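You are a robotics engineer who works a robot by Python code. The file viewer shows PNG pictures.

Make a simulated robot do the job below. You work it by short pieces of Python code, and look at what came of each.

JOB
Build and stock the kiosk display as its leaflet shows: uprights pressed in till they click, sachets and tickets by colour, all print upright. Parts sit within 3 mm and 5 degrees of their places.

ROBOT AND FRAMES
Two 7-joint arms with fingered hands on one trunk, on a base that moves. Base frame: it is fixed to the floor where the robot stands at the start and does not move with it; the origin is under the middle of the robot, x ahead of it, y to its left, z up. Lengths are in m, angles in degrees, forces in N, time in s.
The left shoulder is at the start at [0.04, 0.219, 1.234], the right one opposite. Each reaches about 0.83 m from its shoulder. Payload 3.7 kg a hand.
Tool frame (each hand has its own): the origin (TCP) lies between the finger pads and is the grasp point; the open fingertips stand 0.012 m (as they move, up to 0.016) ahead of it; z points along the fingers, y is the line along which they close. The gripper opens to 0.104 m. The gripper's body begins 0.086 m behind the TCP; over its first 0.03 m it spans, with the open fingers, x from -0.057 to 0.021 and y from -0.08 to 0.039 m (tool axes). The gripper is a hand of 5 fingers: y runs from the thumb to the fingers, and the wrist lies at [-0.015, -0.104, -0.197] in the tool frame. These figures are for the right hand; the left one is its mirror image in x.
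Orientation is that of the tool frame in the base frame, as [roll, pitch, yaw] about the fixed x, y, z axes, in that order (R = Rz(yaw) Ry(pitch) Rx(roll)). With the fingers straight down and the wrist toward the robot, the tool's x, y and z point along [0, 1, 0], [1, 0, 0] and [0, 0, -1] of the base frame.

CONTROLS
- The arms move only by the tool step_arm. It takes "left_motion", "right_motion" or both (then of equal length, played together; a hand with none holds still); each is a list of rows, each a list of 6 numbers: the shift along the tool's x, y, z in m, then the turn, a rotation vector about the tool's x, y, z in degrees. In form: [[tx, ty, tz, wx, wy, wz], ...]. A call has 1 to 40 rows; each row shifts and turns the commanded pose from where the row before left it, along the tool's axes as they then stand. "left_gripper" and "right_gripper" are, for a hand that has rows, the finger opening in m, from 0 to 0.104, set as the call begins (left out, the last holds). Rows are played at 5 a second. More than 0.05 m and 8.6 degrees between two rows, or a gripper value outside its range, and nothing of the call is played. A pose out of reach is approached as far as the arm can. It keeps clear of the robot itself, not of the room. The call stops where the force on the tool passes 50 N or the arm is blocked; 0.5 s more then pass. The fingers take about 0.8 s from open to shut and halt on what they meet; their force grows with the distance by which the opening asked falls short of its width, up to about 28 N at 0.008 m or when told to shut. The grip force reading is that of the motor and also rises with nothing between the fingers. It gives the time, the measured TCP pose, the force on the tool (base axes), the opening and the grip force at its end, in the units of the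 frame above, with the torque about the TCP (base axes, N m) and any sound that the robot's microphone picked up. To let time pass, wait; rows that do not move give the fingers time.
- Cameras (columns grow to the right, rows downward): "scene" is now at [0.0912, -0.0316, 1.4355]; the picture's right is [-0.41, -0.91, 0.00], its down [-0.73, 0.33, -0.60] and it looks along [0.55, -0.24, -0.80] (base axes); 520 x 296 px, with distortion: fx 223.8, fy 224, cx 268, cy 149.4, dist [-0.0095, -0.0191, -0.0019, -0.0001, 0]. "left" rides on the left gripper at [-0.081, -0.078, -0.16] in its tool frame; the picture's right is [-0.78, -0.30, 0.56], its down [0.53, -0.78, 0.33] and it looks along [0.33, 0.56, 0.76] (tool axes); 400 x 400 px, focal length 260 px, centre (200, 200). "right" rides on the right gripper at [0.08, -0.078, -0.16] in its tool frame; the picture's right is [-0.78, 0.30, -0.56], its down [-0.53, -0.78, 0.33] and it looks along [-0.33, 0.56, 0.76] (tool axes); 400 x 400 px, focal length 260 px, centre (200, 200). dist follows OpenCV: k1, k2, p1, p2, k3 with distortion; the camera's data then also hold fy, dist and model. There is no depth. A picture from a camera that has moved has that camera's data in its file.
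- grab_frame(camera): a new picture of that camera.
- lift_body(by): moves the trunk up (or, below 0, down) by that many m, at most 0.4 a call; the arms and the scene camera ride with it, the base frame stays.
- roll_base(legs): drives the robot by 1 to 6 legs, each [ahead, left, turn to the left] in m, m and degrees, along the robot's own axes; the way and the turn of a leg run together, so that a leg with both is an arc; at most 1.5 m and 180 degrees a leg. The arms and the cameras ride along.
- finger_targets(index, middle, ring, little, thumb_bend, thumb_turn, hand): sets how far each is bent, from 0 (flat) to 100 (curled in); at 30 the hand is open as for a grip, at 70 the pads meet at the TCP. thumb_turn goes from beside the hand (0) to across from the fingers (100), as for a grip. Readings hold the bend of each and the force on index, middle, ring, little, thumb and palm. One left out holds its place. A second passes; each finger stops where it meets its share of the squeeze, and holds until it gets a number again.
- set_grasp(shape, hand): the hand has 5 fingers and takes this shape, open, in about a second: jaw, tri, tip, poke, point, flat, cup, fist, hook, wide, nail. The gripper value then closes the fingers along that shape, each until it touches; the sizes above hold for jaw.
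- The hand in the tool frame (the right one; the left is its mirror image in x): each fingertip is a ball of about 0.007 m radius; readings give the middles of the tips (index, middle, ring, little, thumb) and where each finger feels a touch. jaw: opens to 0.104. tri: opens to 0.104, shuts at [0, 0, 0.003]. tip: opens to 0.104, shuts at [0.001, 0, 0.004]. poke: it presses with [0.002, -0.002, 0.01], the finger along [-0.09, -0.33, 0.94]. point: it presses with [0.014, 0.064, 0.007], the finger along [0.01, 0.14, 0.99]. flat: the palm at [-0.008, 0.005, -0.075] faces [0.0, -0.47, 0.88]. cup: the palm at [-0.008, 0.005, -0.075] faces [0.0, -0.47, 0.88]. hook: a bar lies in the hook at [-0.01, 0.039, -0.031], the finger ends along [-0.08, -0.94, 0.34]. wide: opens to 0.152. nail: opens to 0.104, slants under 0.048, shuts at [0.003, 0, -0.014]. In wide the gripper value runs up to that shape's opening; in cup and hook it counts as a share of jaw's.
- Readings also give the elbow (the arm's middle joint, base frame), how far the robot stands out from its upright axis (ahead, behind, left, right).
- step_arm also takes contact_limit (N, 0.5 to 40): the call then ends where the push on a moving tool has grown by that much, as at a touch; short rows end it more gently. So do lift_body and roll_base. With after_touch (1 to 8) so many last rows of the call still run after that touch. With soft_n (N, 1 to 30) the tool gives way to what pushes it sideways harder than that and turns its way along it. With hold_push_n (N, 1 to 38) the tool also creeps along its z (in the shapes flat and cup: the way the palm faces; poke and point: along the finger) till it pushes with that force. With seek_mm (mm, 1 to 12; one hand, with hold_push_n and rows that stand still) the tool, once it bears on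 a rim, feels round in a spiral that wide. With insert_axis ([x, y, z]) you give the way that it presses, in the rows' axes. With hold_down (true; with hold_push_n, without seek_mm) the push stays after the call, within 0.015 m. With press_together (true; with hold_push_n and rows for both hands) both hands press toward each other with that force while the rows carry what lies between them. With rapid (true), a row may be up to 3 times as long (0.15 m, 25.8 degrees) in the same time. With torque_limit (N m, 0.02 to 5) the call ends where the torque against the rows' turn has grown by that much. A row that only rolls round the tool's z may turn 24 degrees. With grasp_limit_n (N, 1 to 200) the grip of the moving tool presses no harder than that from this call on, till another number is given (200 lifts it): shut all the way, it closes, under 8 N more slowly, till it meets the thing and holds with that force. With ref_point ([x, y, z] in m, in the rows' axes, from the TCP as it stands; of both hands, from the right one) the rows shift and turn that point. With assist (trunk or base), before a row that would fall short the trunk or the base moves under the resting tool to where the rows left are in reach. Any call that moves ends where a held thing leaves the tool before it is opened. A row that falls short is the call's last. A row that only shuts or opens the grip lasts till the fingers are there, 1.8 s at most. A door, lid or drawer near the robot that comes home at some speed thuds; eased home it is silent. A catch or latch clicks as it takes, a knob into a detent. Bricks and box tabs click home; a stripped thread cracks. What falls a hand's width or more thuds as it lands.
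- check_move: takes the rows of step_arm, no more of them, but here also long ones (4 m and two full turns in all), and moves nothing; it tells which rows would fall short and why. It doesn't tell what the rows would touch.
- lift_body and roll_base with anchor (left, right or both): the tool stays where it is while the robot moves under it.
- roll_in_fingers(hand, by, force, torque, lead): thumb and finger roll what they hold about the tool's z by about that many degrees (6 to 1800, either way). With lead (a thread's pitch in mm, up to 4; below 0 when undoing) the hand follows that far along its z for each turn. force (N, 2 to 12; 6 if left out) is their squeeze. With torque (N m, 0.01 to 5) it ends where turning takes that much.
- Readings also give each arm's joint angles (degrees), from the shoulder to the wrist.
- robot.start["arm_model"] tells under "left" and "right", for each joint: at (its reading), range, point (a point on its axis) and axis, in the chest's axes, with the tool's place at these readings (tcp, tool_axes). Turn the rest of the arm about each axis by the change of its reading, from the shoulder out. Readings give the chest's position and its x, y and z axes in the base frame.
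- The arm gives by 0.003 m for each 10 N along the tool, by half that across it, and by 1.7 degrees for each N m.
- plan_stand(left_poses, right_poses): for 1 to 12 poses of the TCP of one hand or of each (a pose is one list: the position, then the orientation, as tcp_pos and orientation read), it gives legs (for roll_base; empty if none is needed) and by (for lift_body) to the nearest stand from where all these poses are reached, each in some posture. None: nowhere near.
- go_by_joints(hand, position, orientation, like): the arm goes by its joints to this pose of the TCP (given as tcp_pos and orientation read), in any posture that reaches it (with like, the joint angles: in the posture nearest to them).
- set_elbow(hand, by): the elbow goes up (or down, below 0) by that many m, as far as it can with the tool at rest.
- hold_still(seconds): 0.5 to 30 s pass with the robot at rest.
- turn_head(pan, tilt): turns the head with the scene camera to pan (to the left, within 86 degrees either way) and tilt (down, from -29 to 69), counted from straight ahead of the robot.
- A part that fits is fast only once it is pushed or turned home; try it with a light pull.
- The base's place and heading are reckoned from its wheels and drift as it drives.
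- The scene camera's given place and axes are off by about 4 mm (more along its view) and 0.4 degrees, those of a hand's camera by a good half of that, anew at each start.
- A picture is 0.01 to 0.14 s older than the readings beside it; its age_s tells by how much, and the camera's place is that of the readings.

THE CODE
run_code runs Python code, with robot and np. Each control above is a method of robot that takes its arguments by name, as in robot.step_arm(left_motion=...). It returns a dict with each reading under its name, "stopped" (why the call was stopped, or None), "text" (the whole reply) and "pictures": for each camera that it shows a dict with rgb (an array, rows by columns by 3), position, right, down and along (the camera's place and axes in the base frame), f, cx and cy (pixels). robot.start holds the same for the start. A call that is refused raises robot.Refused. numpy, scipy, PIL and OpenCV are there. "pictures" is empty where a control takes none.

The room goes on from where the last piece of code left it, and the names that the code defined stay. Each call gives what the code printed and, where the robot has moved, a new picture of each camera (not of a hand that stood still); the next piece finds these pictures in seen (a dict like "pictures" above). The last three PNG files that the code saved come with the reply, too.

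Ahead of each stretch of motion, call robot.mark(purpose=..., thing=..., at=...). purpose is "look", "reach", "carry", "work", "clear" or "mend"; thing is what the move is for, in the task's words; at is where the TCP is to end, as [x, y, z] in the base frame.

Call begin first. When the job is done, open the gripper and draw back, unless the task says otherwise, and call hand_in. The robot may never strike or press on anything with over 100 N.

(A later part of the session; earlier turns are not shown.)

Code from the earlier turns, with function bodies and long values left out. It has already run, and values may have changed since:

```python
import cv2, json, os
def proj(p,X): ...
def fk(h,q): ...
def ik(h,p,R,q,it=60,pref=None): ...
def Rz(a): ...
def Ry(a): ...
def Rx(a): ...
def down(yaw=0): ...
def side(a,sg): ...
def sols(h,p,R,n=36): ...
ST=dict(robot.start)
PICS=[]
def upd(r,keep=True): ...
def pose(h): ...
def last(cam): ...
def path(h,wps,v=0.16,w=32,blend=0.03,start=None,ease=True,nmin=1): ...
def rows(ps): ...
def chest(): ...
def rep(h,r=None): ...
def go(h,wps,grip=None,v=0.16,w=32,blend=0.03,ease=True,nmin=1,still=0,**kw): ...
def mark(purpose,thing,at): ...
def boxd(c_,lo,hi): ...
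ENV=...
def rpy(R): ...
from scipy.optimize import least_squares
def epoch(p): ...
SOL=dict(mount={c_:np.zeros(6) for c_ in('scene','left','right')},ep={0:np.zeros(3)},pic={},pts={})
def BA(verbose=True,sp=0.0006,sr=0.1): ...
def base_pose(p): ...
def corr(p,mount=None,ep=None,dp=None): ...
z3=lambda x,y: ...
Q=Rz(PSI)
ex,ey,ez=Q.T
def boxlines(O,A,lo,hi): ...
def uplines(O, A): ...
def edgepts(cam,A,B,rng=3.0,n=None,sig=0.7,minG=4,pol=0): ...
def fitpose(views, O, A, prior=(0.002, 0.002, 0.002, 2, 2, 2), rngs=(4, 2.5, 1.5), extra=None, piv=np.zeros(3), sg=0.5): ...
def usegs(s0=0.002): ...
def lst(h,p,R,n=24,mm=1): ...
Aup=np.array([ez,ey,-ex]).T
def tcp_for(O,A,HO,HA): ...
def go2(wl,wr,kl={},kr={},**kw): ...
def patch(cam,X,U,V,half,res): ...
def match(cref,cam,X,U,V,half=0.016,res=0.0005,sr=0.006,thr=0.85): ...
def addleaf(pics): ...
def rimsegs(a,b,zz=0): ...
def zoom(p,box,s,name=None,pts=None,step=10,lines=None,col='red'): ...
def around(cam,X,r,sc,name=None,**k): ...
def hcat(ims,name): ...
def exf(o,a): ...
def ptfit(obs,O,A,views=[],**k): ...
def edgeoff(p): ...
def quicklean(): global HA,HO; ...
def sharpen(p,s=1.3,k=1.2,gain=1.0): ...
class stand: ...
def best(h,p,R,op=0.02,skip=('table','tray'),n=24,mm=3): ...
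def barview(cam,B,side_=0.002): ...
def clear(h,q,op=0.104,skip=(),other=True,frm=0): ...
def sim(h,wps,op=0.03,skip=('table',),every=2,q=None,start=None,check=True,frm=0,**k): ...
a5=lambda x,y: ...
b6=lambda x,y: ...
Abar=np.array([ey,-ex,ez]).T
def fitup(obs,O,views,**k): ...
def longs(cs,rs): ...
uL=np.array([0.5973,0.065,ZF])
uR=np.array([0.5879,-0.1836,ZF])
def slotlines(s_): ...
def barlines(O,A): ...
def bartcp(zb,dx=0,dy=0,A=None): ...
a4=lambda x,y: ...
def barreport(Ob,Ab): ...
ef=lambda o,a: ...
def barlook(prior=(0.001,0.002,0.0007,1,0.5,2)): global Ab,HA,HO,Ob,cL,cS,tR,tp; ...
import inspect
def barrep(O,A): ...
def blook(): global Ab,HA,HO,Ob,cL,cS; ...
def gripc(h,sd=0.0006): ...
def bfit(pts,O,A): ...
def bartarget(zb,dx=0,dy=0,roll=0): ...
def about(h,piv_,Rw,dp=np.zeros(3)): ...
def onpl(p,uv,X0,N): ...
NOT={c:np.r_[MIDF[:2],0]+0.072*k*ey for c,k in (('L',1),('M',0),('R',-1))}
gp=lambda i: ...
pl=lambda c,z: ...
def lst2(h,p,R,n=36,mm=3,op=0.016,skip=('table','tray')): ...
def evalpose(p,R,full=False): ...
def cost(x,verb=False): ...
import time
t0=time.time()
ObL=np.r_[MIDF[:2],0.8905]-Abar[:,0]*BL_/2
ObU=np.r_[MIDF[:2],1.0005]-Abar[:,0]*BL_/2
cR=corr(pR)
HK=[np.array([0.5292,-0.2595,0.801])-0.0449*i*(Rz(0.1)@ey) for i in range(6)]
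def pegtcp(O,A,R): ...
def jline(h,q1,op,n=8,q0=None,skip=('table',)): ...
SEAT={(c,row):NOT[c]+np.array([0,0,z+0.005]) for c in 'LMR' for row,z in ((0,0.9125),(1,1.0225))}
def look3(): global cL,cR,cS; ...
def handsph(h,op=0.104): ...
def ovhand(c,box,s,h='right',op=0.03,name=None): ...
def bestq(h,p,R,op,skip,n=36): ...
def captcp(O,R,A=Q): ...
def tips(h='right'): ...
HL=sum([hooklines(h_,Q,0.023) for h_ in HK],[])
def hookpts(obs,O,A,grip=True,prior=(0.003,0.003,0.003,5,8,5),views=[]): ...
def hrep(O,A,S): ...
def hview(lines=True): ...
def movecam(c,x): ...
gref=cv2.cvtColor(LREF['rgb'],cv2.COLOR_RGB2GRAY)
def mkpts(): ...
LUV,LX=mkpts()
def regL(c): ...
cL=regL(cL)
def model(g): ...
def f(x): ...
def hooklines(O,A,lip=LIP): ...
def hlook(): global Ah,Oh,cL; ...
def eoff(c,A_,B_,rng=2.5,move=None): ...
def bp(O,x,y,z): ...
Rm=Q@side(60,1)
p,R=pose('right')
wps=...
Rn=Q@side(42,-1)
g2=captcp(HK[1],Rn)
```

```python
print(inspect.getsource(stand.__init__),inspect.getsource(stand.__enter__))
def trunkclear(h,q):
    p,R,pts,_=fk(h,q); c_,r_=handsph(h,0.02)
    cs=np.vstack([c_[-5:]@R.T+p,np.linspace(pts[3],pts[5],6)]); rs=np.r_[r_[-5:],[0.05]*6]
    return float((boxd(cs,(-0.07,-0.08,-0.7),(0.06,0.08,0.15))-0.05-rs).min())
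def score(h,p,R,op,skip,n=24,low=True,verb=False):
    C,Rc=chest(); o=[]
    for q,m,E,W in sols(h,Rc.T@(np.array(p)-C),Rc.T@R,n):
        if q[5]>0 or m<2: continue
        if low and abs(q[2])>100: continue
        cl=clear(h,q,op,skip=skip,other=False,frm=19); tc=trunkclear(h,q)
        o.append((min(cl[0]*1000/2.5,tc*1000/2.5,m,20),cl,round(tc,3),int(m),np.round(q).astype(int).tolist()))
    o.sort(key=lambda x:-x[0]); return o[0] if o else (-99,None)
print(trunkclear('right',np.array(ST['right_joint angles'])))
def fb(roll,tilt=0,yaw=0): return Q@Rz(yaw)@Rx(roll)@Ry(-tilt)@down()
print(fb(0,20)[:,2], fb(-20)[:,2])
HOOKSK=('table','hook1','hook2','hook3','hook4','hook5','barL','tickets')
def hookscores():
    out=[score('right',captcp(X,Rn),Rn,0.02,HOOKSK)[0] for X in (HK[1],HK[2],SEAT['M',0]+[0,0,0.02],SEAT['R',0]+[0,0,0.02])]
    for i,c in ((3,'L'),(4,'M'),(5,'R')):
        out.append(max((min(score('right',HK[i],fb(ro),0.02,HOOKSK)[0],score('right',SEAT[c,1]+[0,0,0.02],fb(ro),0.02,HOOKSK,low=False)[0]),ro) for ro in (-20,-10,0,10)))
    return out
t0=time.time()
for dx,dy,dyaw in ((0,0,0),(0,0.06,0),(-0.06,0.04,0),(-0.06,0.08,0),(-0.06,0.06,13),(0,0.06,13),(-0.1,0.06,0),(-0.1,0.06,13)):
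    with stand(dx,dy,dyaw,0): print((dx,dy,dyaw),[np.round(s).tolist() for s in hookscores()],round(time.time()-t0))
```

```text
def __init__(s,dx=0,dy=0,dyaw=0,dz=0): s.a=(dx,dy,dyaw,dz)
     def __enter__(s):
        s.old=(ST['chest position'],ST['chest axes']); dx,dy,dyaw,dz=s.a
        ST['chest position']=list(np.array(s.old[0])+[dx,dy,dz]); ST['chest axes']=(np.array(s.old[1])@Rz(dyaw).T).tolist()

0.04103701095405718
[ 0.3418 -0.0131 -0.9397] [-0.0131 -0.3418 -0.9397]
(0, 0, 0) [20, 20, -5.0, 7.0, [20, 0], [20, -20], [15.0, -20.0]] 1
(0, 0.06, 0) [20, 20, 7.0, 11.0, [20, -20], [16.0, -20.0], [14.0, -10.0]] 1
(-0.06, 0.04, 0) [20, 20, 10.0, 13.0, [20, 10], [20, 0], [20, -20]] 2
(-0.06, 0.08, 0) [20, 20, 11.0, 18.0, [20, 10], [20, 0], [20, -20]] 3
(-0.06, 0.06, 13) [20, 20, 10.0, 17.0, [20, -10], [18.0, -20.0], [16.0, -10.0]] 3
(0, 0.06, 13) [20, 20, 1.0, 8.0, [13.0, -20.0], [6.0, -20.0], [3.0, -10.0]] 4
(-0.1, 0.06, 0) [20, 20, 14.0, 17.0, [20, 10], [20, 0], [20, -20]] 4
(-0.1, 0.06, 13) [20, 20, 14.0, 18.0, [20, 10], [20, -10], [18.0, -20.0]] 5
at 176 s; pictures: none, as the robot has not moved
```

```python
SA={'g1':(0.643,-0.292),'p1':(0.640,-0.377),'y1':(0.636,-0.461),'y2':(0.703,-0.294),'p2':(0.700,-0.378),'g2':(0.697,-0.463)}
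ASK=('table','tray','tickets','barL','barU','dbase')+tuple('hook%d'%i for i in range(6))
def sc(p,R,low=True): return score('right',p,R,0.02,ASK,low=low,n=18)[0]
def pair(pk,tk,pl_,tl,rolls=(-20,-10,0,10),yaws=(0,)):
    return max((round(min(max(sc(pk,fb(ro,t)) for t in tk),max(sc(pl_,fb(ro,tl,yw),False) for yw in yaws))),ro) for ro in rolls)
def allscores():
    o={}
    o['low']=[pair(np.r_[SA[s][0],SA[s][1]-0.017,0.852],(0,12),NOT[c]+[-0.065,-0.017,0.905],38,yaws=(0,15)) for s,c in (('p1','L'),('g1','M'),('y1','R'))]
    o['up']=[pair(np.r_[SA[s][0],SA[s][1]-0.017,0.852],(0,12),NOT[c]+[-0.065,-0.017,1.015],10) for s,c in (('p2','L'),('g2','M'),('y2','R'))]
    o['tick']=[pair(np.r_[X,0.792],(0,),NOT[c]+[-0.093,0,0.805],5) for X,c in (((0.58,-0.374),'L'),((0.577,-0.459),'M'),((0.584,-0.289),'R'))]
    o['head']=pair(np.array([0.765,-0.38,0.80]),(0,10),NOT['M']+[0,0,1.11],0)
    return o
for st_ in ((0,0,0,0),(0,0,0,-0.12),(-0.06,0.04,0,0),(-0.06,0.04,0,-0.12),(-0.1,0.04,0,0),(-0.1,0.04,0,-0.12),(-0.1,0.04,10,-0.12),(-0.14,0.03,10,-0.12),(-0.1,0.04,10,-0.2)):
    with stand(*st_): print(st_,allscores(),[np.round(s).tolist() for s in hookscores()])
```

```text
(0, 0, 0, 0) {'low': [(4, 10), (11, 10), (11, -10)], 'up': [(10, -20), (-99, 10), (-99, 10)], 'tick': [(11, 10), (13, 0), (17, 10)], 'head': (20, -20)} [20, 20, -5.0, 7.0, [20, 0], [20, -20], [15.0, -20.0]]
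(0, 0, 0, -0.12) {'low': [(-14, -20), (-99, 10), (-99, 10)], 'up': [(10, -20), (2, -20), (-99, 10)], 'tick': [(8, 0), (7, -20), (-99, 10)], 'head': (20, 10)} [8.0, 11.0, -99, -99, [20, -20], [20, -20], [20, -20]]
(-0.06, 0.04, 0, 0) {'low': [(19, 10), (18, 10), (19, -10)], 'up': [(16, -20), (9, -20), (9, 10)], 'tick': [(20, 10), (20, -10), (20, 10)], 'head': (17, -20)} [20, 20, 10.0, 13.0, [20, 10], [20, 0], [20, -20]]
(-0.06, 0.04, 0, -0.12) {'low': [(6, -20), (3, 10), (6, 0)], 'up': [(16, -20), (10, -20), (3, 10)], 'tick': [(20, -20), (14, -20), (12, 10)], 'head': (20, 0)} [20, 20, 2.0, 2.0, [20, -10], [20, -10], [19.0, -20.0]]
(-0.1, 0.04, 0, 0) {'low': [(20, 10), (18, 10), (20, -20)], 'up': [(20, -10), (14, -20), (15, 10)], 'tick': [(20, 10), (20, -10), (20, 10)], 'head': (-99, 10)} [20, 20, 13.0, 16.0, [20, 10], [20, 0], [20, -20]]
(-0.1, 0.04, 0, -0.12) {'low': [(13, -20), (10, 10), (10, -10)], 'up': [(20, -10), (18, -20), (8, 10)], 'tick': [(20, 10), (20, -20), (19, 10)], 'head': (20, -20)} [20, 20, 5.0, 6.0, [20, -10], [20, 0], [20, -20]]
(-0.1, 0.04, 10, -0.12) {'low': [(6, -20), (3, 10), (6, 0)], 'up': [(16, -20), (10, -20), (4, 10)], 'tick': [(17, -10), (14, -20), (12, 10)], 'head': (20, 0)} [20, 20, 2.0, 11.0, [20, -10], [20, 0], [20, -20]]
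(-0.14, 0.03, 10, -0.12) {'low': [(14, -20), (10, 10), (10, -10)], 'up': [(20, 0), (19, -20), (6, 0)], 'tick': [(20, 10), (20, -10), (19, 10)], 'head': (20, -20)} [20, 20, 4.0, 10.0, [20, 10], [20, 0], [20, -20]]
(-0.1, 0.04, 10, -0.2) {'low': [(-99, 10), (-99, 10), (-6, 10)], 'up': [(20, -10), (17, -20), (4, 10)], 'tick': [(16, -20), (9, -20), (6, 10)], 'head': (20, 10)} [13.0, 17.0, -99, -99, [20, 10], [20, 0], [20, -20]]
at 176 s; pictures: none, as the robot has not moved
```

```python
p,R=pose('right')
tg=p+np.array([-0.03,-0.003,0.016])
mark('clear','hook 1',tg)
r=upd(robot.step_arm(right_motion=[[0.]*6],right_gripper=0.028)); rep('right',r)
r=go('right',[(p+[-0.002,0,0.012],R),(tg,R)],v=0.08,blend=0.005)
look3(); cL=regL(cL)
for k in SEAT: SEAT[k][2]={0:0.9167,1:1.0267}[k[1]]
S=SEAT['L',0]; L=hooklines(S,Q)
hcat([zoom(cR,(100,175,200,285),8,step=10,lines=L),zoom(cL,(225,135,315,200),12,step=5,lines=L)],'a.png')
hcat([zoom(cR,(100,175,200,285),8,step=10),zoom(cL,(225,135,315,200),12,step=5)],'b.png')
```

```text
right t 177.7 stop: None p [0.5915, 0.0074, 0.9218] o [179.2, 62.4, 176.0] F [-0.2, 0.4, 2.0] M [0.04, 0.0, 0.0] w 0.0281 g 0.0 ff [1.7, 0.1, 0.0, 0.1, 0.2, 0.0] 
   q [-6.0, 13.9, -32.2, 126.9, 25.3, -47.2, -88.1] E [0.1665, -0.2006, 0.9255]
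   >> right joints allow a turn about the tool's z of: [90.0, -180.0]
right t 179.7 stop: None p [0.5603, 0.0055, 0.9396] o [179.2, 62.4, 176.0] F [0.2, 1.1, 0.3] M [0.02, 0.01, 0.01] w 0.0261 g 0.1 ff [0.0, 0.0, 0.0, 0.0, 0.1, 0.0] 
   q [-10.8, 14.8, -31.7, 134.2, 23.1, -49.9, -87.3] E [0.1381, -0.1998, 0.9316]
   >> right joints allow a turn about the tool's z of: [80.0, -170.0]
regL n 101 [ 0.7  -0.16 -0.01  0.02 -0.    0.  ] med 0.07
at 180 s; pictures: scene, right, a.png, b.png
```

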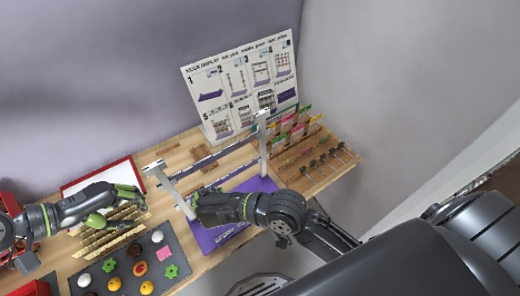

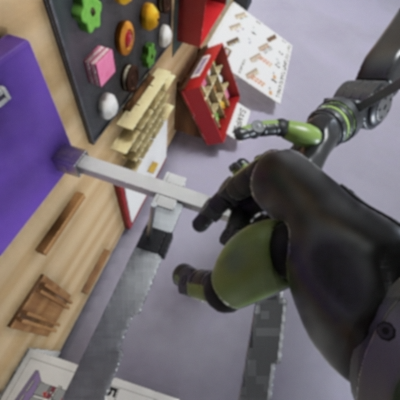

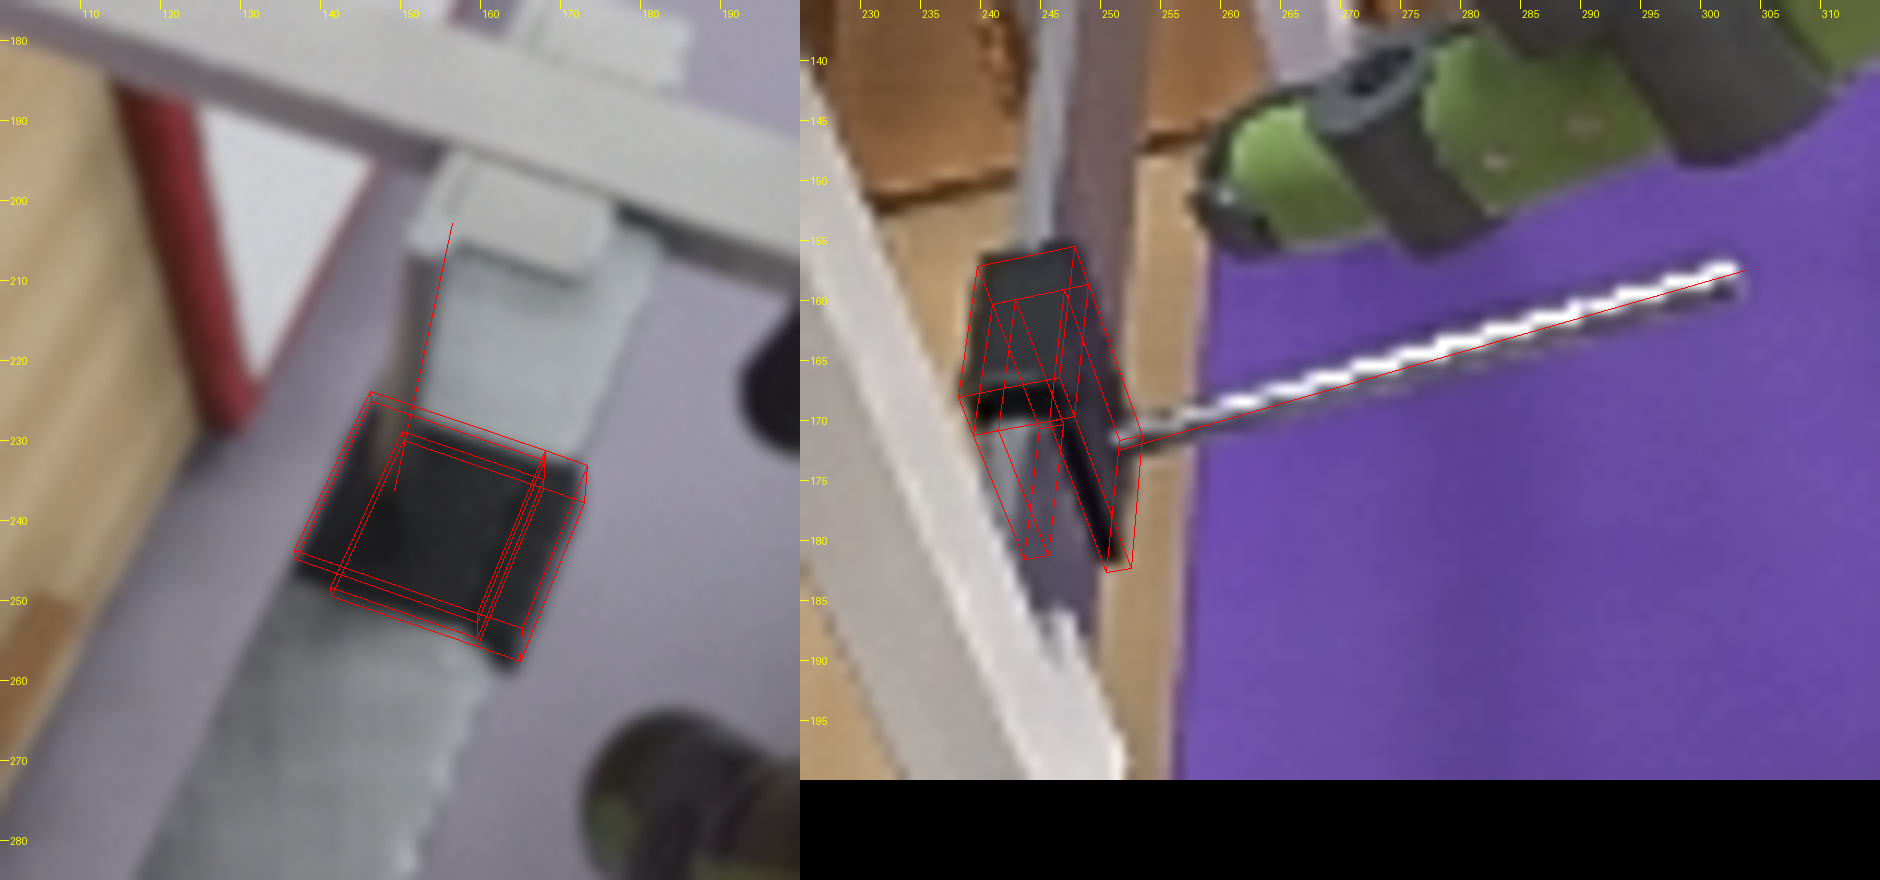

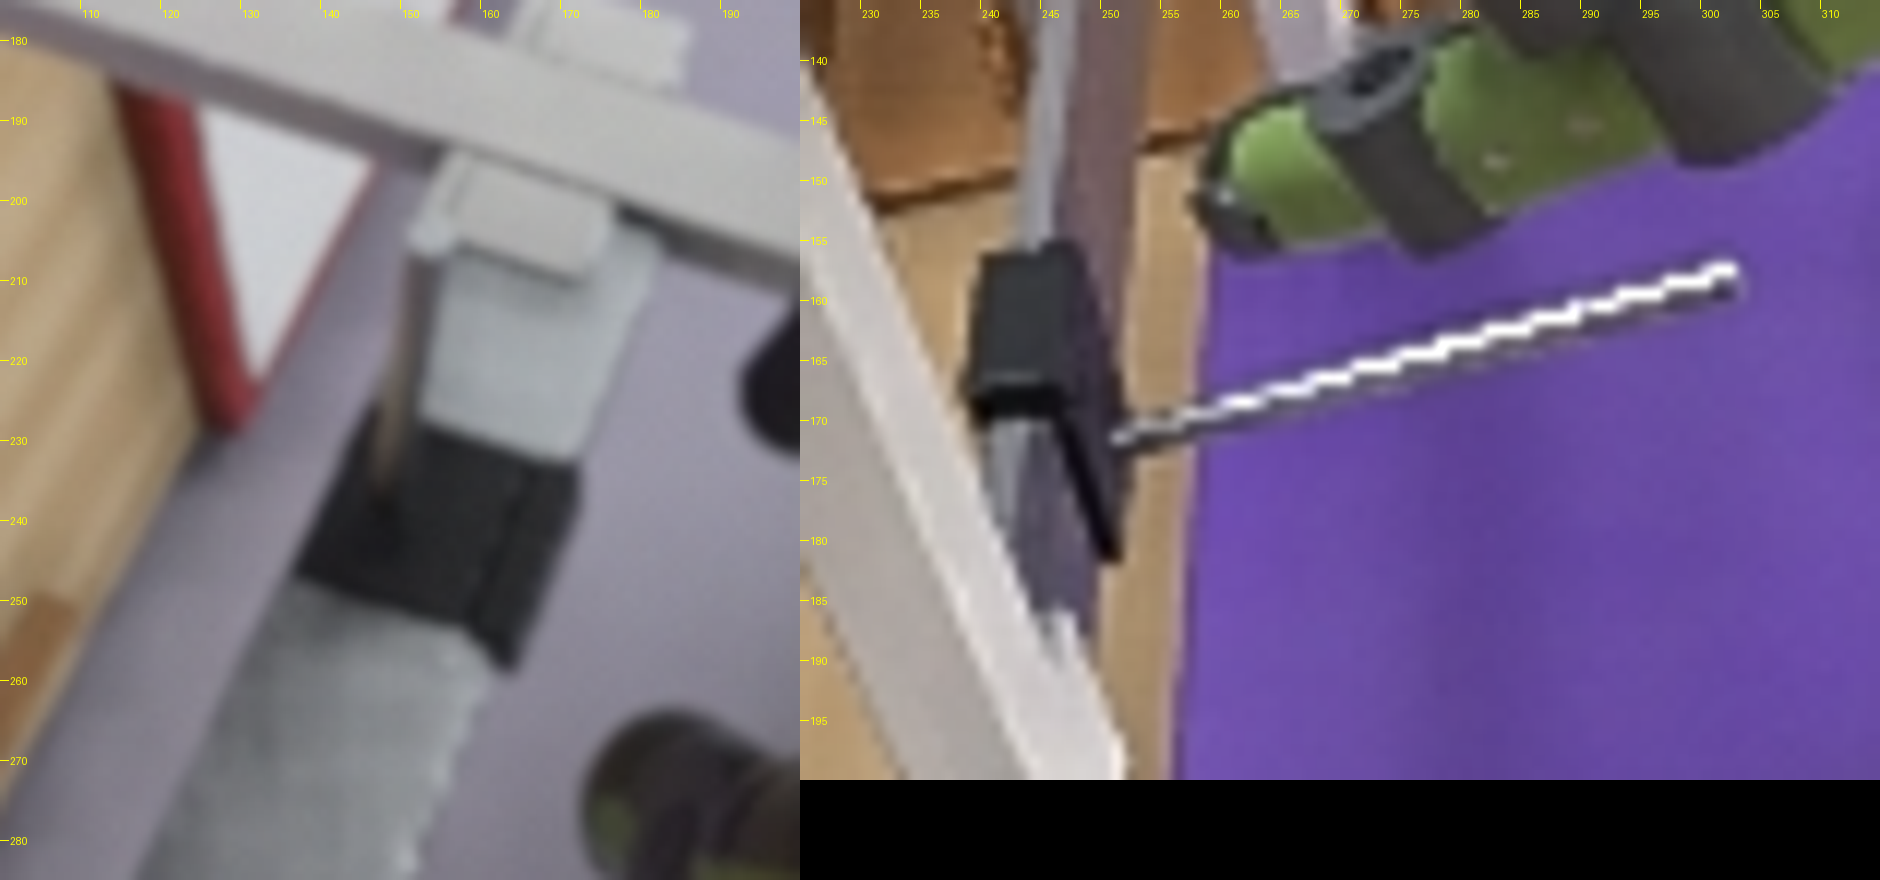

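```python
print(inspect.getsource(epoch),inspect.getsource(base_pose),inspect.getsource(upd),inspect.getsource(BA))
hd=ST['robot x, y, heading'][2]; v_=Rz(-hd)@np.array([-0.09,0.04,0]); print(v_)
p,R=pose('right')
mark('reach','hook 2',p+[-0.09,0.04,0])
n0=len(PICS)
r=upd(robot.roll_base(legs=[[float(v_[0]),float(v_[1]),0.0]],anchor='left')); rep('left',r); rep('right'); print(ST['robot x, y, heading'],ST['chest position'])
```

```text
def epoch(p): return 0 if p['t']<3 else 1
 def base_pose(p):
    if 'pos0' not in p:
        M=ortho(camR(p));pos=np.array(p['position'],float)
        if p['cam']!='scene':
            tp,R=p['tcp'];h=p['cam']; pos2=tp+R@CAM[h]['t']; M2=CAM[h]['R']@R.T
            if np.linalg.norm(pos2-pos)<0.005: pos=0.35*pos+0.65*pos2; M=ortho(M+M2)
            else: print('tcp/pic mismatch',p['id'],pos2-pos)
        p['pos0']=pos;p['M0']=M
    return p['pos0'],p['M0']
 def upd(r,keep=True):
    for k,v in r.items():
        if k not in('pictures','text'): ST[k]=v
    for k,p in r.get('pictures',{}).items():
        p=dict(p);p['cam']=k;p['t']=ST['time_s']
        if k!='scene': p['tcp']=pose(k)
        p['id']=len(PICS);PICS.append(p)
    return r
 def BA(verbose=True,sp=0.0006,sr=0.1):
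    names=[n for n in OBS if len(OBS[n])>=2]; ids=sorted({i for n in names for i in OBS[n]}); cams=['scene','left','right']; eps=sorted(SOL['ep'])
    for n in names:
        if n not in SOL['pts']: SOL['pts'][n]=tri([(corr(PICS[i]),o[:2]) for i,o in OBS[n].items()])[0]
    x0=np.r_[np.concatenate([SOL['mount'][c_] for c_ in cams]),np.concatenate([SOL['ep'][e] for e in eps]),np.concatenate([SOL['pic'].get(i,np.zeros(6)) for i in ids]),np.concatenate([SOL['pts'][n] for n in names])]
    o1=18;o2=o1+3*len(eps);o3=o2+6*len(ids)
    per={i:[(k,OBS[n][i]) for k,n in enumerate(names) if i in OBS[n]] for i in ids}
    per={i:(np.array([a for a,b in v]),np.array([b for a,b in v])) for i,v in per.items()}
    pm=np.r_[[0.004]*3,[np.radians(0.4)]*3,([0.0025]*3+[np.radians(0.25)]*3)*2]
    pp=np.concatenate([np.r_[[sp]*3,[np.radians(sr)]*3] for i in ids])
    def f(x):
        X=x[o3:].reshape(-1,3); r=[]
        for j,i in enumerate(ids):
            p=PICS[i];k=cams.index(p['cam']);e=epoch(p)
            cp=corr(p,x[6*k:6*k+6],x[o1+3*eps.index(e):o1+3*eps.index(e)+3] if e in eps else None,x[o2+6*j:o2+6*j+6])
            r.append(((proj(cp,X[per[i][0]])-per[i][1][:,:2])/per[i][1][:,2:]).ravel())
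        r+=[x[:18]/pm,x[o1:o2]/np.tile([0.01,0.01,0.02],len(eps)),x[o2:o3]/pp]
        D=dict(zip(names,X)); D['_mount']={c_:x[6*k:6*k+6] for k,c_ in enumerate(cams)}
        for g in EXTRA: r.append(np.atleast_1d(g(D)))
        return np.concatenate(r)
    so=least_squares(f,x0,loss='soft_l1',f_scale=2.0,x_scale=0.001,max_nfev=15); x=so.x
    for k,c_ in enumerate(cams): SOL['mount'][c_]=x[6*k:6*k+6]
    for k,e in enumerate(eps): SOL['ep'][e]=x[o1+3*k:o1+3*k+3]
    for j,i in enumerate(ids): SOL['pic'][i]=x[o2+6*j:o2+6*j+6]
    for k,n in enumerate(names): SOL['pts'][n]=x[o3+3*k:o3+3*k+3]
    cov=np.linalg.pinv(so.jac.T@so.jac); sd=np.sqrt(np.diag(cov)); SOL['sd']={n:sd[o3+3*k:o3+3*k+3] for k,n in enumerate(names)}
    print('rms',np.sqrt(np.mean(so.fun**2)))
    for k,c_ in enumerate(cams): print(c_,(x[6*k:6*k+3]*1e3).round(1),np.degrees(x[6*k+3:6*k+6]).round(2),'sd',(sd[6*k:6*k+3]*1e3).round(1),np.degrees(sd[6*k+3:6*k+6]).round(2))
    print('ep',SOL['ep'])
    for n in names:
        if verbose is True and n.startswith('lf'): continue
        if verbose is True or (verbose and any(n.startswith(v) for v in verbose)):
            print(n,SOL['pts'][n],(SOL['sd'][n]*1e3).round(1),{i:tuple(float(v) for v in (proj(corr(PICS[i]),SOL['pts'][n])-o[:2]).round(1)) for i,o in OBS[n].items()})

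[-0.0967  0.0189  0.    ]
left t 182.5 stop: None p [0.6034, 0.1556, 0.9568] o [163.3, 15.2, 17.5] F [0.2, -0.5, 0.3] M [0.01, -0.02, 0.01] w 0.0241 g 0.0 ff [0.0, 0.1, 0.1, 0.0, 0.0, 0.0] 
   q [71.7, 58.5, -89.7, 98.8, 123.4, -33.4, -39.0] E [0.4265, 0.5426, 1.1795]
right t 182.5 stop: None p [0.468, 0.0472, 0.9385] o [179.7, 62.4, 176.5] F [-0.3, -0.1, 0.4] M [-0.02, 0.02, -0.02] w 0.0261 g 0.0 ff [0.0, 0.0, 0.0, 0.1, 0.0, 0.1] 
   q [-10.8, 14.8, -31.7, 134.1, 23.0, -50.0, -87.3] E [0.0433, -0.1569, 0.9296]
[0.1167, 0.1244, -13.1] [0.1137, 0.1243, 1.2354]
at 182 s; pictures: scene, right
```

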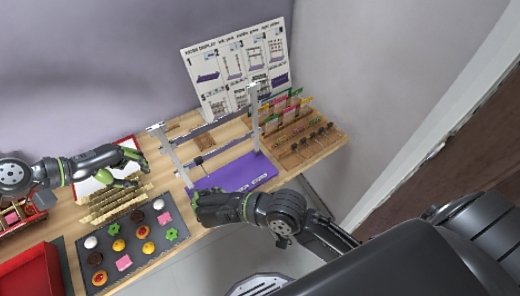

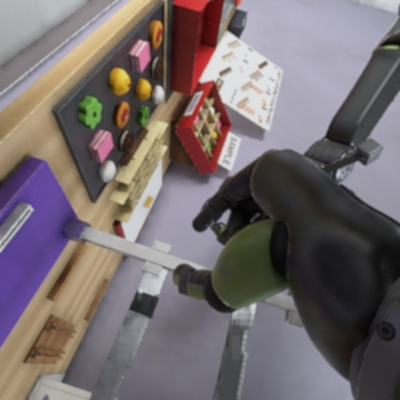

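```python
def epoch(p): return 0 if p['t']<3 else (1 if p['t']<181 else 2)
SOL['ep'][2]=np.zeros(3)
look3()
def regL(c,pr=(0.002,0.004),tol=4,ret=False):
    g=cv2.cvtColor(c['rgb'],cv2.COLOR_RGB2GRAY); g0=(proj(c,LX)-0.5).astype(np.float32)
    uv,st,err=cv2.calcOpticalFlowPyrLK(gref,g,LUV,g0.copy(),winSize=(13,13),maxLevel=1,flags=cv2.OPTFLOW_USE_INITIAL_FLOW)
    ok=(st[:,0]==1)&(np.linalg.norm(uv-g0,axis=1)<tol)
    f=lambda x: np.r_[((proj(movecam(c,x),LX[ok])-0.5-uv[ok])/0.2).ravel(),x[:3]/pr[0],x[3:]/pr[1]]
    s_=least_squares(f,np.zeros(6),loss='soft_l1',x_scale=0.001)
    print('regL n',ok.sum(),(s_.x*np.r_[[1e3]*3,[57.3]*3]).round(2),'med %.2f'%np.median(np.abs(s_.fun*0.2)))
    return movecam(c,s_.x)
c2=regL(cL,(0.005,0.01),8)
addleaf([last('left'),last('scene')]); BA(False,sp=0.0006,sr=0.08)
for k in ('left','scene'): print((SOL['pic'][last(k)['id']]*np.r_[[1e3]*3,[57.3]*3]).round(2))
cL=corr(last('left')); cS=corr(last('scene')); cR=corr(last('right'))
c2=regL(cL)
LNS=barlines(ObL,Abar)+barlines(ObU,Abar)+uplines(uL,Aup)+uplines(uR,Aup)+hooklines(SEAT['L',0],Q)
hcat([zoom(cR,(50,200,270,400),4,step=10,lines=LNS),zoom(cS,(140,70,350,220),5,step=10,lines=LNS)],'a.png')
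```

```text
regL n 102 [ 1.25 -0.01 -0.64 -0.07 -0.02 -0.01] med 0.18
181 left 17; 182 scene 20; rms 0.3756728427262367
scene [-0.3 -2.8  2.4] [ 0.4  -0.53 -0.29] sd [1.7 1.8 1.1] [0.12 0.12 0.07]
left [0.  1.  1.8] [-0.29  0.01 -0.06] sd [0.4 0.3 0.4] [0.04 0.05 0.06]
right [ 0.1  1.5 -1.2] [ 0.04  0.   -0.12] sd [0.5 0.5 0.7] [0.1  0.09 0.06]
ep {0: array([ 0.0027,  0.0015, -0.0002]), 2: array([ 0.0006, -0.0005,  0.0003])}
[-0.08  0.03  0.03 -0.01  0.02  0.02]
[ 0.07 -0.   -0.1  -0.   -0.02 -0.  ]
regL n 99 [ 0.66  0.49 -0.63 -0.05 -0.01 -0.05] med 0.17
at 182 s; pictures: a.png
```

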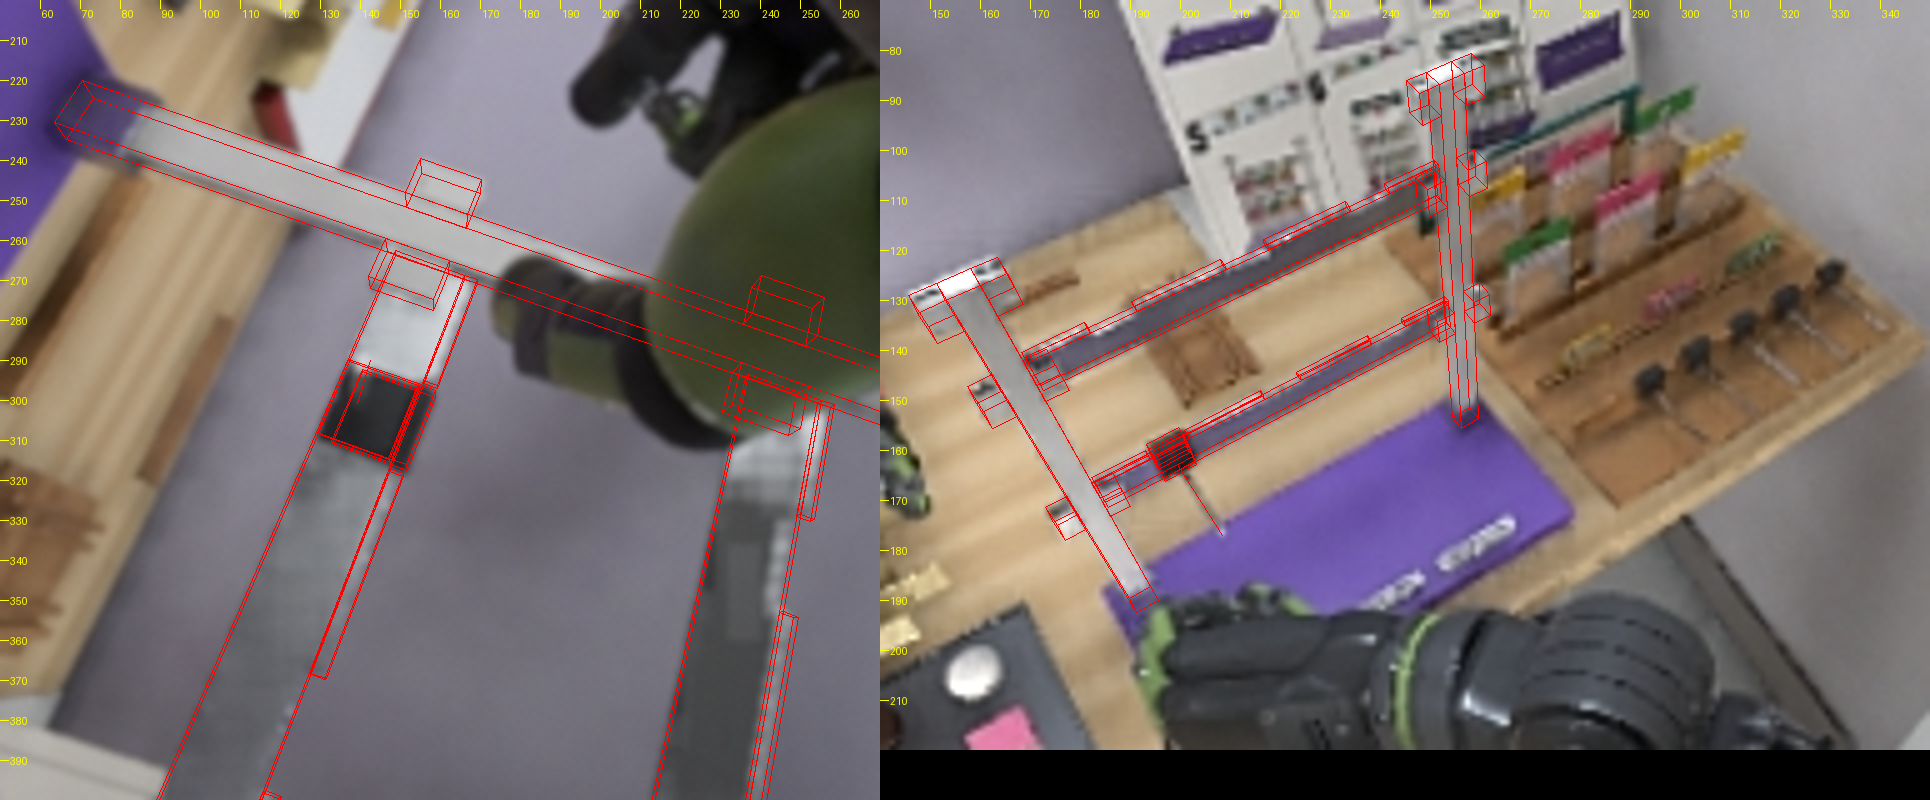

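```python
SOL['ep'][2]=np.zeros(3)
def pegbox(S): return (S+np.array([-0.067,-0.002,-0.021]),S+np.array([-0.005,0.004,-0.010]))
ENV['pegL0']=pegbox(SEAT['L',0])
pre=g2+np.array([0,0,0.025])
lst2('right',pre,Rn,n=36,op=0.028,skip=('table',))
C,Rc=chest(); qpre,_=ik('right',Rc.T@(pre-C),Rc.T@Rn,np.array([-5,15,0,105,-28,-58,112.]))
jline('right',qpre,0.028,n=10)
pM=captcp(SEAT['M',0],Rn)
wps=[(g2,Rn),(g2+[0,0,0.03],Rn),(np.array([0.52,-0.25,0.885]),Rn),(pM+[-0.05,-0.04,0.024],Rn),(pM+[-0.008,0,0.024],Rn),(pM+[0,0,0.004],Rn)]
q_,st_=sim('right',wps,q=qpre,start=(pre,Rn),op=0.02,every=1,skip=('table','hook1','barL'))
```

```text
[  81   45 -135  104   13  -77 -165] 6 [ 0.28 -0.36  1.18] (-0.012, 'post:32') (-0.012, 'post:32')
    [ 35  53 -73 104  -3 -79 162] 10 [ 0.17 -0.36  1.07] (-0.015, 'post:32') (-0.015, 'post:32')
    [ 24  50 -58 104  -8 -79 154] 18 [ 0.15 -0.34  1.04] (0.001, 'post:32') (0.001, 'post:32')
    [ 16  45 -45 104 -12 -77 145] 26 [ 0.13 -0.32  1.01] (0.02, 'hook1:12') (0.022, 'post:32')
    [  9  39 -34 104 -16 -75 137] 34 [ 0.11 -0.3   0.99] (0.02, 'hook1:12') (0.049, 'post:32')
    [  4  32 -25 104 -19 -73 129] 39 [ 0.1  -0.26  0.97] (0.02, 'hook1:12') (0.08, 'post:32')
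    [  1  25 -17 104 -22 -70 121] 39 [ 0.1  -0.23  0.95] (0.02, 'hook1:12') (0.115, 'post:32')
    [ -1  18 -10 104 -25 -67 113] 39 [ 0.1  -0.19  0.93] (0.02, 'hook1:12') (0.142, 'upR:29')
    [ -2  10  -3 104 -27 -63 105] 33 [ 0.1  -0.15  0.92] (0.02, 'hook1:12') (0.142, 'upR:29')
    [ -1   3   3 104 -29 -59  97] 25 [ 0.11 -0.12  0.92] (0.02, 'hook1:12') (0.142, 'upR:29')
    [ -1  -5  10 104 -31 -55  88] 18 [ 0.12 -0.08  0.92] (0.02, 'hook1:12') (0.142, 'upR:29')
   [0.465 0.048 0.939] [-11.  15. -32. 134.  23. -50. -87.] (0.062, 'pegL0:12')
   [0.477 0.012 0.908] [-10.  15. -29. 131.  17. -52. -66.] (0.038, 'pegL0:0')
   [ 0.486 -0.023  0.882] [ -9.  14. -26. 127.  12. -53. -44.] (0.028, 'pegL0:1')
   [ 0.494 -0.058  0.861] [ -8.  14. -23. 124.   6. -55. -22.] (0.036, 'pegL0:1')
   [ 0.502 -0.092  0.846] [ -7.  14. -20. 121.   1. -56.  -1.] (0.05, 'barL:1')
   [ 0.51  -0.129  0.835] [ -6.  14. -17. 118.  -5. -58.  21.] (0.04, 'dbase:12')
   [ 0.519 -0.167  0.828] [ -4.  13. -14. 114. -10. -60.  42.] (0.028, 'upR:1')
   [ 0.526 -0.21   0.825] [ -3.  13. -11. 111. -16. -61.  64.] (0.032, 'dbase:12')
   [ 0.529 -0.256  0.825] [ -2.  13.  -8. 108. -21. -63.  86.] (0.023, 'hook1:0')
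   [ 0.527 -0.305  0.829] [ -1.  13.  -5. 104. -27. -64. 107.] (0.02, 'hook1:12')
   [ 0.527 -0.305  0.829] [ -1  13  -5 104 -27 -64 107] e0.000 E [ 0.1  -0.17  0.93] (0.024, 'hook2:0')
   [ 0.527 -0.305  0.824] [ -1  12  -5 103 -27 -63 108] e0.000 E [ 0.1  -0.16  0.93] (0.019, 'hook2:0')
   [ 0.527 -0.305  0.81 ] [ -2  12  -5 101 -28 -61 109] e0.000 E [ 0.1  -0.16  0.93] (0.01, 'hook2:0')
   [ 0.526 -0.304  0.829] [ -1  12  -5 104 -27 -64 107] e0.000 E [ 0.1  -0.16  0.93] (0.024, 'hook2:0')
   [ 0.524 -0.286  0.852] [ -1  11  -6 109 -28 -69 106] e0.000 E [ 0.1  -0.16  0.92] (0.053, 'hook2:0')
   [ 0.522 -0.264  0.872] [ -1   9  -8 114 -30 -74 104] e0.000 E [ 0.1  -0.15  0.92] (0.062, 'upR:12')
   [ 0.522 -0.239  0.888] [ -1   7 -11 117 -33 -78 103] e0.000 E [ 0.11 -0.13  0.92] (0.05, 'upR:12')
   [ 0.525 -0.212  0.9  ] [  0   4 -15 118 -37 -82 103] e0.000 E [ 0.12 -0.12  0.92] (0.043, 'upR:12')
   [ 0.529 -0.184  0.911] [  1   1 -18 119 -41 -85 103] e0.000 E [ 0.13 -0.1   0.92] (0.039, 'upR:0')
   [ 0.533 -0.156  0.922] [  3  -3 -22 118 -45 -88 103] e0.000 E [ 0.14 -0.08  0.92] (0.035, 'upR:0')
   [ 0.537 -0.129  0.933] [  4  -6 -26 118 -49 -90 103] e0.000 E [ 0.15 -0.07  0.92] (0.035, 'upR:0')
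   [ 0.545 -0.102  0.941] [  6  -9 -29 116 -52 -92 104] e0.000 E [ 0.16 -0.05  0.93] (0.046, 'upR:0')
   [ 0.563 -0.08   0.944] [  8 -12 -30 111 -54 -93 105] e0.000 E [ 0.18 -0.04  0.93] (0.043, 'barU:13')
   [ 0.582 -0.062  0.942] [ 11 -15 -31 105 -55 -93 108] e0.000 E [ 0.2  -0.03  0.94] (0.03, 'barU:13')
   [ 0.589 -0.06   0.929] [ 11 -15 -31 102 -55 -91 110] e0.000 E [ 0.2  -0.03  0.94] (0.028, 'barU:14')
   [ 0.592 -0.06   0.924] [ 11 -14 -30 101 -55 -90 111] e0.000 E [ 0.2  -0.03  0.94] (0.027, 'barU:14')
at 182 s; pictures: none, as the robot has not moved
```

```python
wps=[(np.array([0.475,-0.13,0.915]),fb(0,42)),(np.array([0.51,-0.285,0.865]),Rn),(pre,Rn)]
q_,st_=sim('right',wps,op=0.028,every=2,skip=('table',),v=0.16,w=40)
```

```text
27 rows: every row is in reach
   [0.468 0.047 0.938] [-10  15 -32 134  23 -50 -87] e0.000 E [ 0.05 -0.16  0.93] (0.059, 'pegL0:12')
   [0.468 0.035 0.937] [-13  15 -29 133  25 -46 -85] e0.000 E [ 0.03 -0.15  0.93] (0.058, 'pegL0:12')
   [0.47  0.006 0.933] [-18  13 -22 133  30 -39 -80] e0.000 E [ 0.01 -0.14  0.94] (0.051, 'pegL0:0')
   [ 0.471 -0.025  0.929] [-23  10 -16 132  35 -33 -74] e0.000 E [-0.01 -0.12  0.94] (0.05, 'pegL0:0')
   [ 0.472 -0.056  0.925] [-26   6  -9 131  38 -30 -67] e0.000 E [-0.02 -0.1   0.94] (0.065, 'pegL0:0')
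   [ 0.473 -0.086  0.921] [-27  -1  -3 130  41 -29 -60] e0.000 E [-0.02 -0.06  0.94] (0.09, 'barL:0')
   [ 0.474 -0.117  0.917] [-26  -9   4 130  40 -32 -51] e0.000 E [-0.01 -0.02  0.95] (0.087, 'barL:0')
   [ 0.478 -0.145  0.91 ] [-24 -18  11 128  38 -33 -44] e0.000 E [0.02 0.02 0.95] (0.077, 'upR:0')
   [ 0.485 -0.172  0.901] [-21 -22  13 126  26 -29 -25] e0.000 E [0.04 0.03 0.95] (0.07, 'upR:0')
   [ 0.491 -0.199  0.893] [-18 -22  13 124   4 -28   6] e0.000 E [0.06 0.03 0.95] (0.067, 'upR:0')
   [ 0.497 -0.227  0.884] [-14 -22  14 121 -15 -33  34] e0.000 E [0.08 0.03 0.94] (0.074, 'upR:0')
   [ 0.503 -0.254  0.875] [ -8 -22  16 118 -26 -42  53] e0.000 E [0.11 0.02 0.94] (0.073, 'hook1:0')
   [ 0.509 -0.281  0.866] [  0 -22  20 115 -31 -51  66] e0.000 E [0.14 0.01 0.94] (0.057, 'hook1:0')
   [ 0.524 -0.302  0.834] [  3 -20  24 106 -31 -48  70] e0.000 E [ 0.16 -0.01  0.94] (0.025, 'hook1:0')
   [ 0.527 -0.305  0.829] [  4 -19  24 104 -31 -47  70] e0.000 E [ 0.16 -0.01  0.94] (0.02, 'hook1:12')
at 182 s; pictures: scene
```

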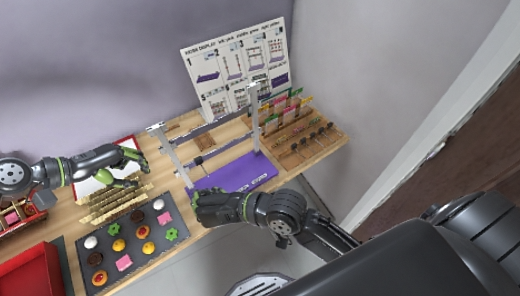

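```python
pre=g2+np.array([0,0,0.012])
wps=[(np.array([0.475,-0.13,0.915]),fb(0,42)),(np.array([0.515,-0.295,0.855]),Rn),(pre,Rn)]
print(robot.check_move(right_motion=rows(path('right',wps,v=0.16,w=40)))['text'][:600])
mark('reach','hook 2',pre)
r=go('right',wps,v=0.16,w=40,grip=0.027)
def gview(i):
    global cL,HL
    look3(); cL=regL(cL); T=tips(); HL=sum([hooklines(h_,Q@Ry(-2)) for h_ in HK[i:i+2]],[])
    u=proj(cL,HK[i]).round().astype(int)
    a=zoom(cR,(130,180,250,310),7,step=10,lines=HL,pts=T[[0,4]]); b=zoom(cL,(u[0]-20,u[1]-25,u[0]+35,u[1]+25),16,step=5,pts=T[[0,4]],lines=HL); hcat([a,b],'a.png')
    print(((T-HK[i])@Q*1e3)[[0,4]].round(1),ST['right_fingertips'][0],ST['right_fingertips'][4])
gview(1)
```

```text
every row is in reach
right fingertips at the last pose, as now bent (base frame): [[0.528, -0.326, 0.815], [0.488, -0.299, 0.847], [0.47, -0.295, 0.844], [0.458, -0.294, 0.841], [0.528, -0.283, 0.816]]
right t 189.8 stop: None p [0.5249, -0.3045, 0.8195] o [-179.9, -42.2, -2.3] F [-0.5, 0.1, 0.5] M [0.0, 0.01, 0.0] w 0.0252 g 0.0 ff [0.0, 0.0, 0.1, 0.1, 0.0, 0.2] 
   q [-2.3, 13.8, -6.4, 103.6, -27.4, -63.4, 110.0] E [0.0936, -0.1726, 0.9286]
   >> right joints allow a turn about the tool's z of: [220.0, -340.0]
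regL n 102 [ 1.11 -0.06 -0.42 -0.04  0.03 -0.  ] med 0.12
[[  1.9 -21.   14.3]
 [ -0.8  20.8  16.2]] [0.0006, 0.0208, 0.0062] [-0.0002, -0.021, 0.0029]
at 190 s; pictures: scene, right, a.png
```

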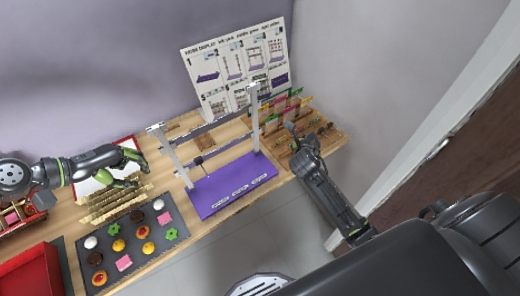

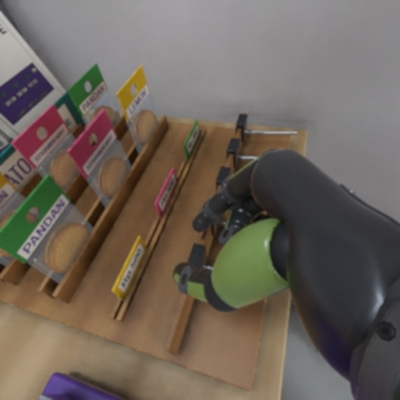

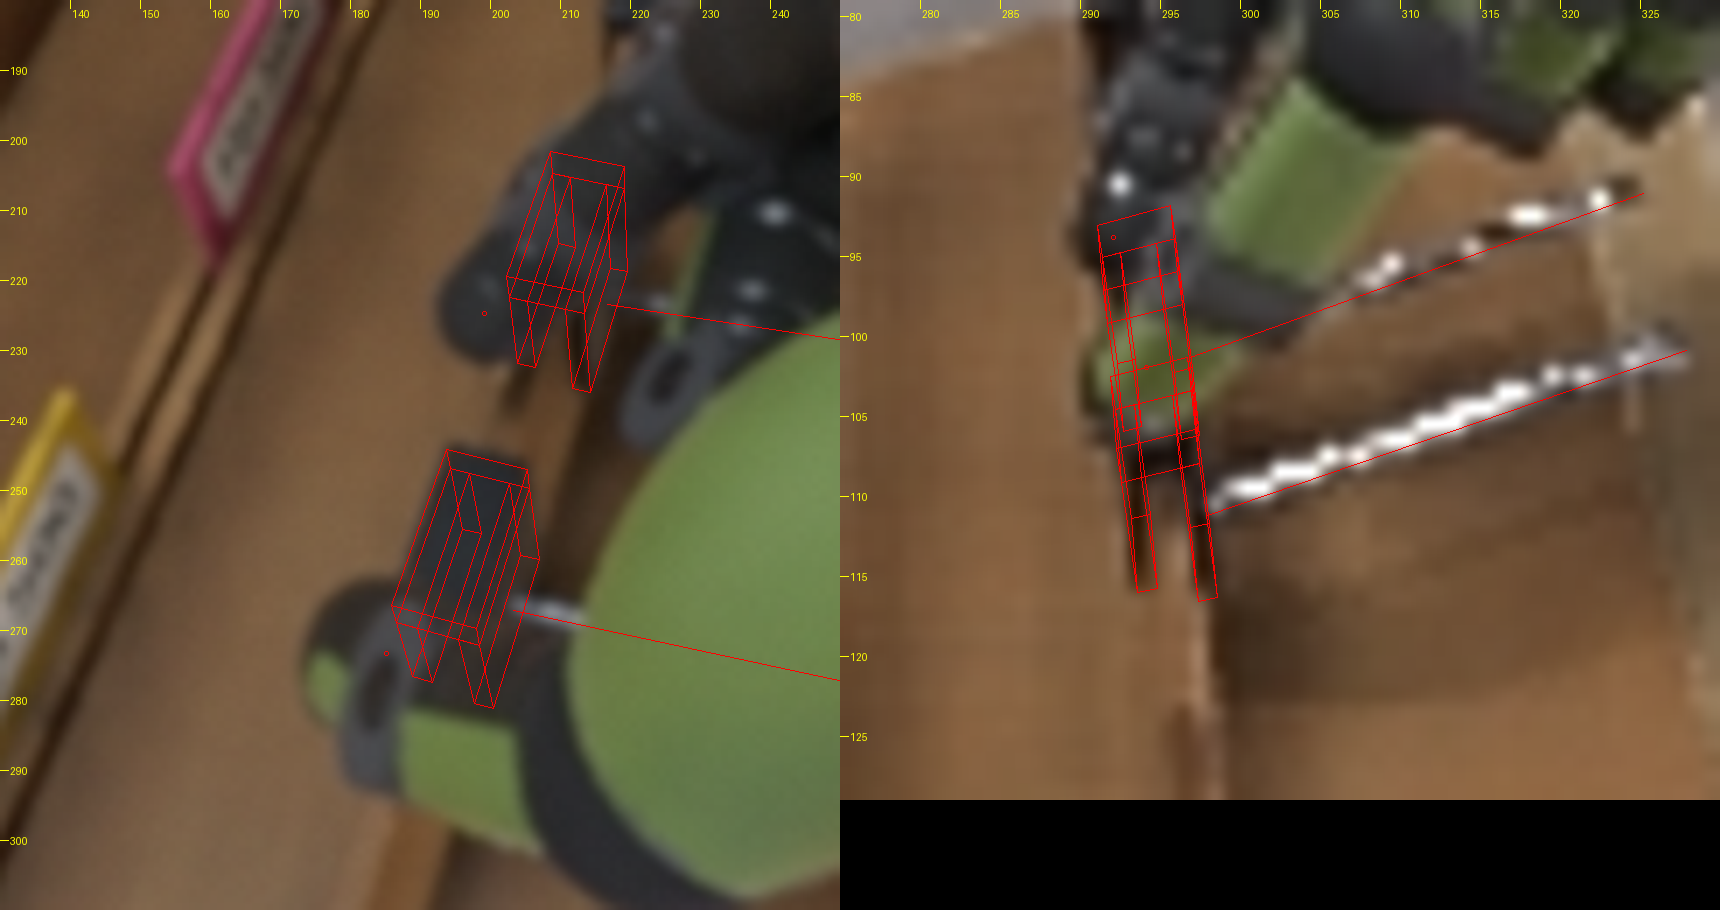

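```python
p,R=pose('right')
t1=p+0.0018*ex+[0,0,-0.009]; tg=t1+np.array([0,0,-0.0075])
mark('reach','hook 2',tg)
r=go('right',[(t1,R),(tg,R)],v=0.018,ease=False,blend=0.001,contact_limit=4)
gview(1)
```

```text
right t 191.6 stop: stopped in row 5 (right hand): the force on the tool changed by as much as was asked; the commanded pose now lies on the row's line, as far along as the tool got p [0.528, -0.3047, 0.8063] o [180.0, -42.2, -2.2] F [0.9, -0.7, 0.6] M [-0.01, 0.0, -0.02] w 0.0275 g 0.0 ff [0.0, 0.1, 0.0, 0.1, 1.0, 0.1] 
   q [-2.0, 13.0, -6.4, 100.8, -28.6, -61.2, 111.0] E [0.0959, -0.1667, 0.9264]
   >> right joints allow a turn about the tool's z of: [220.0, -330.0]
   >> stopped in row 5 (right hand): the force on the tool changed by as much as was asked; the commanded pose now lies on the row's line, as far along as the tool got
regL n 98 [ 1.29  0.22 -0.55 -0.09  0.04 -0.06] med 0.14
[[  3.2 -20.1   2.4]
 [  2.2  22.2   3.5]] [0.0001, 0.0198, 0.004] [0.0001, -0.0225, 0.0025]
at 192 s; pictures: scene, right, a.png
```

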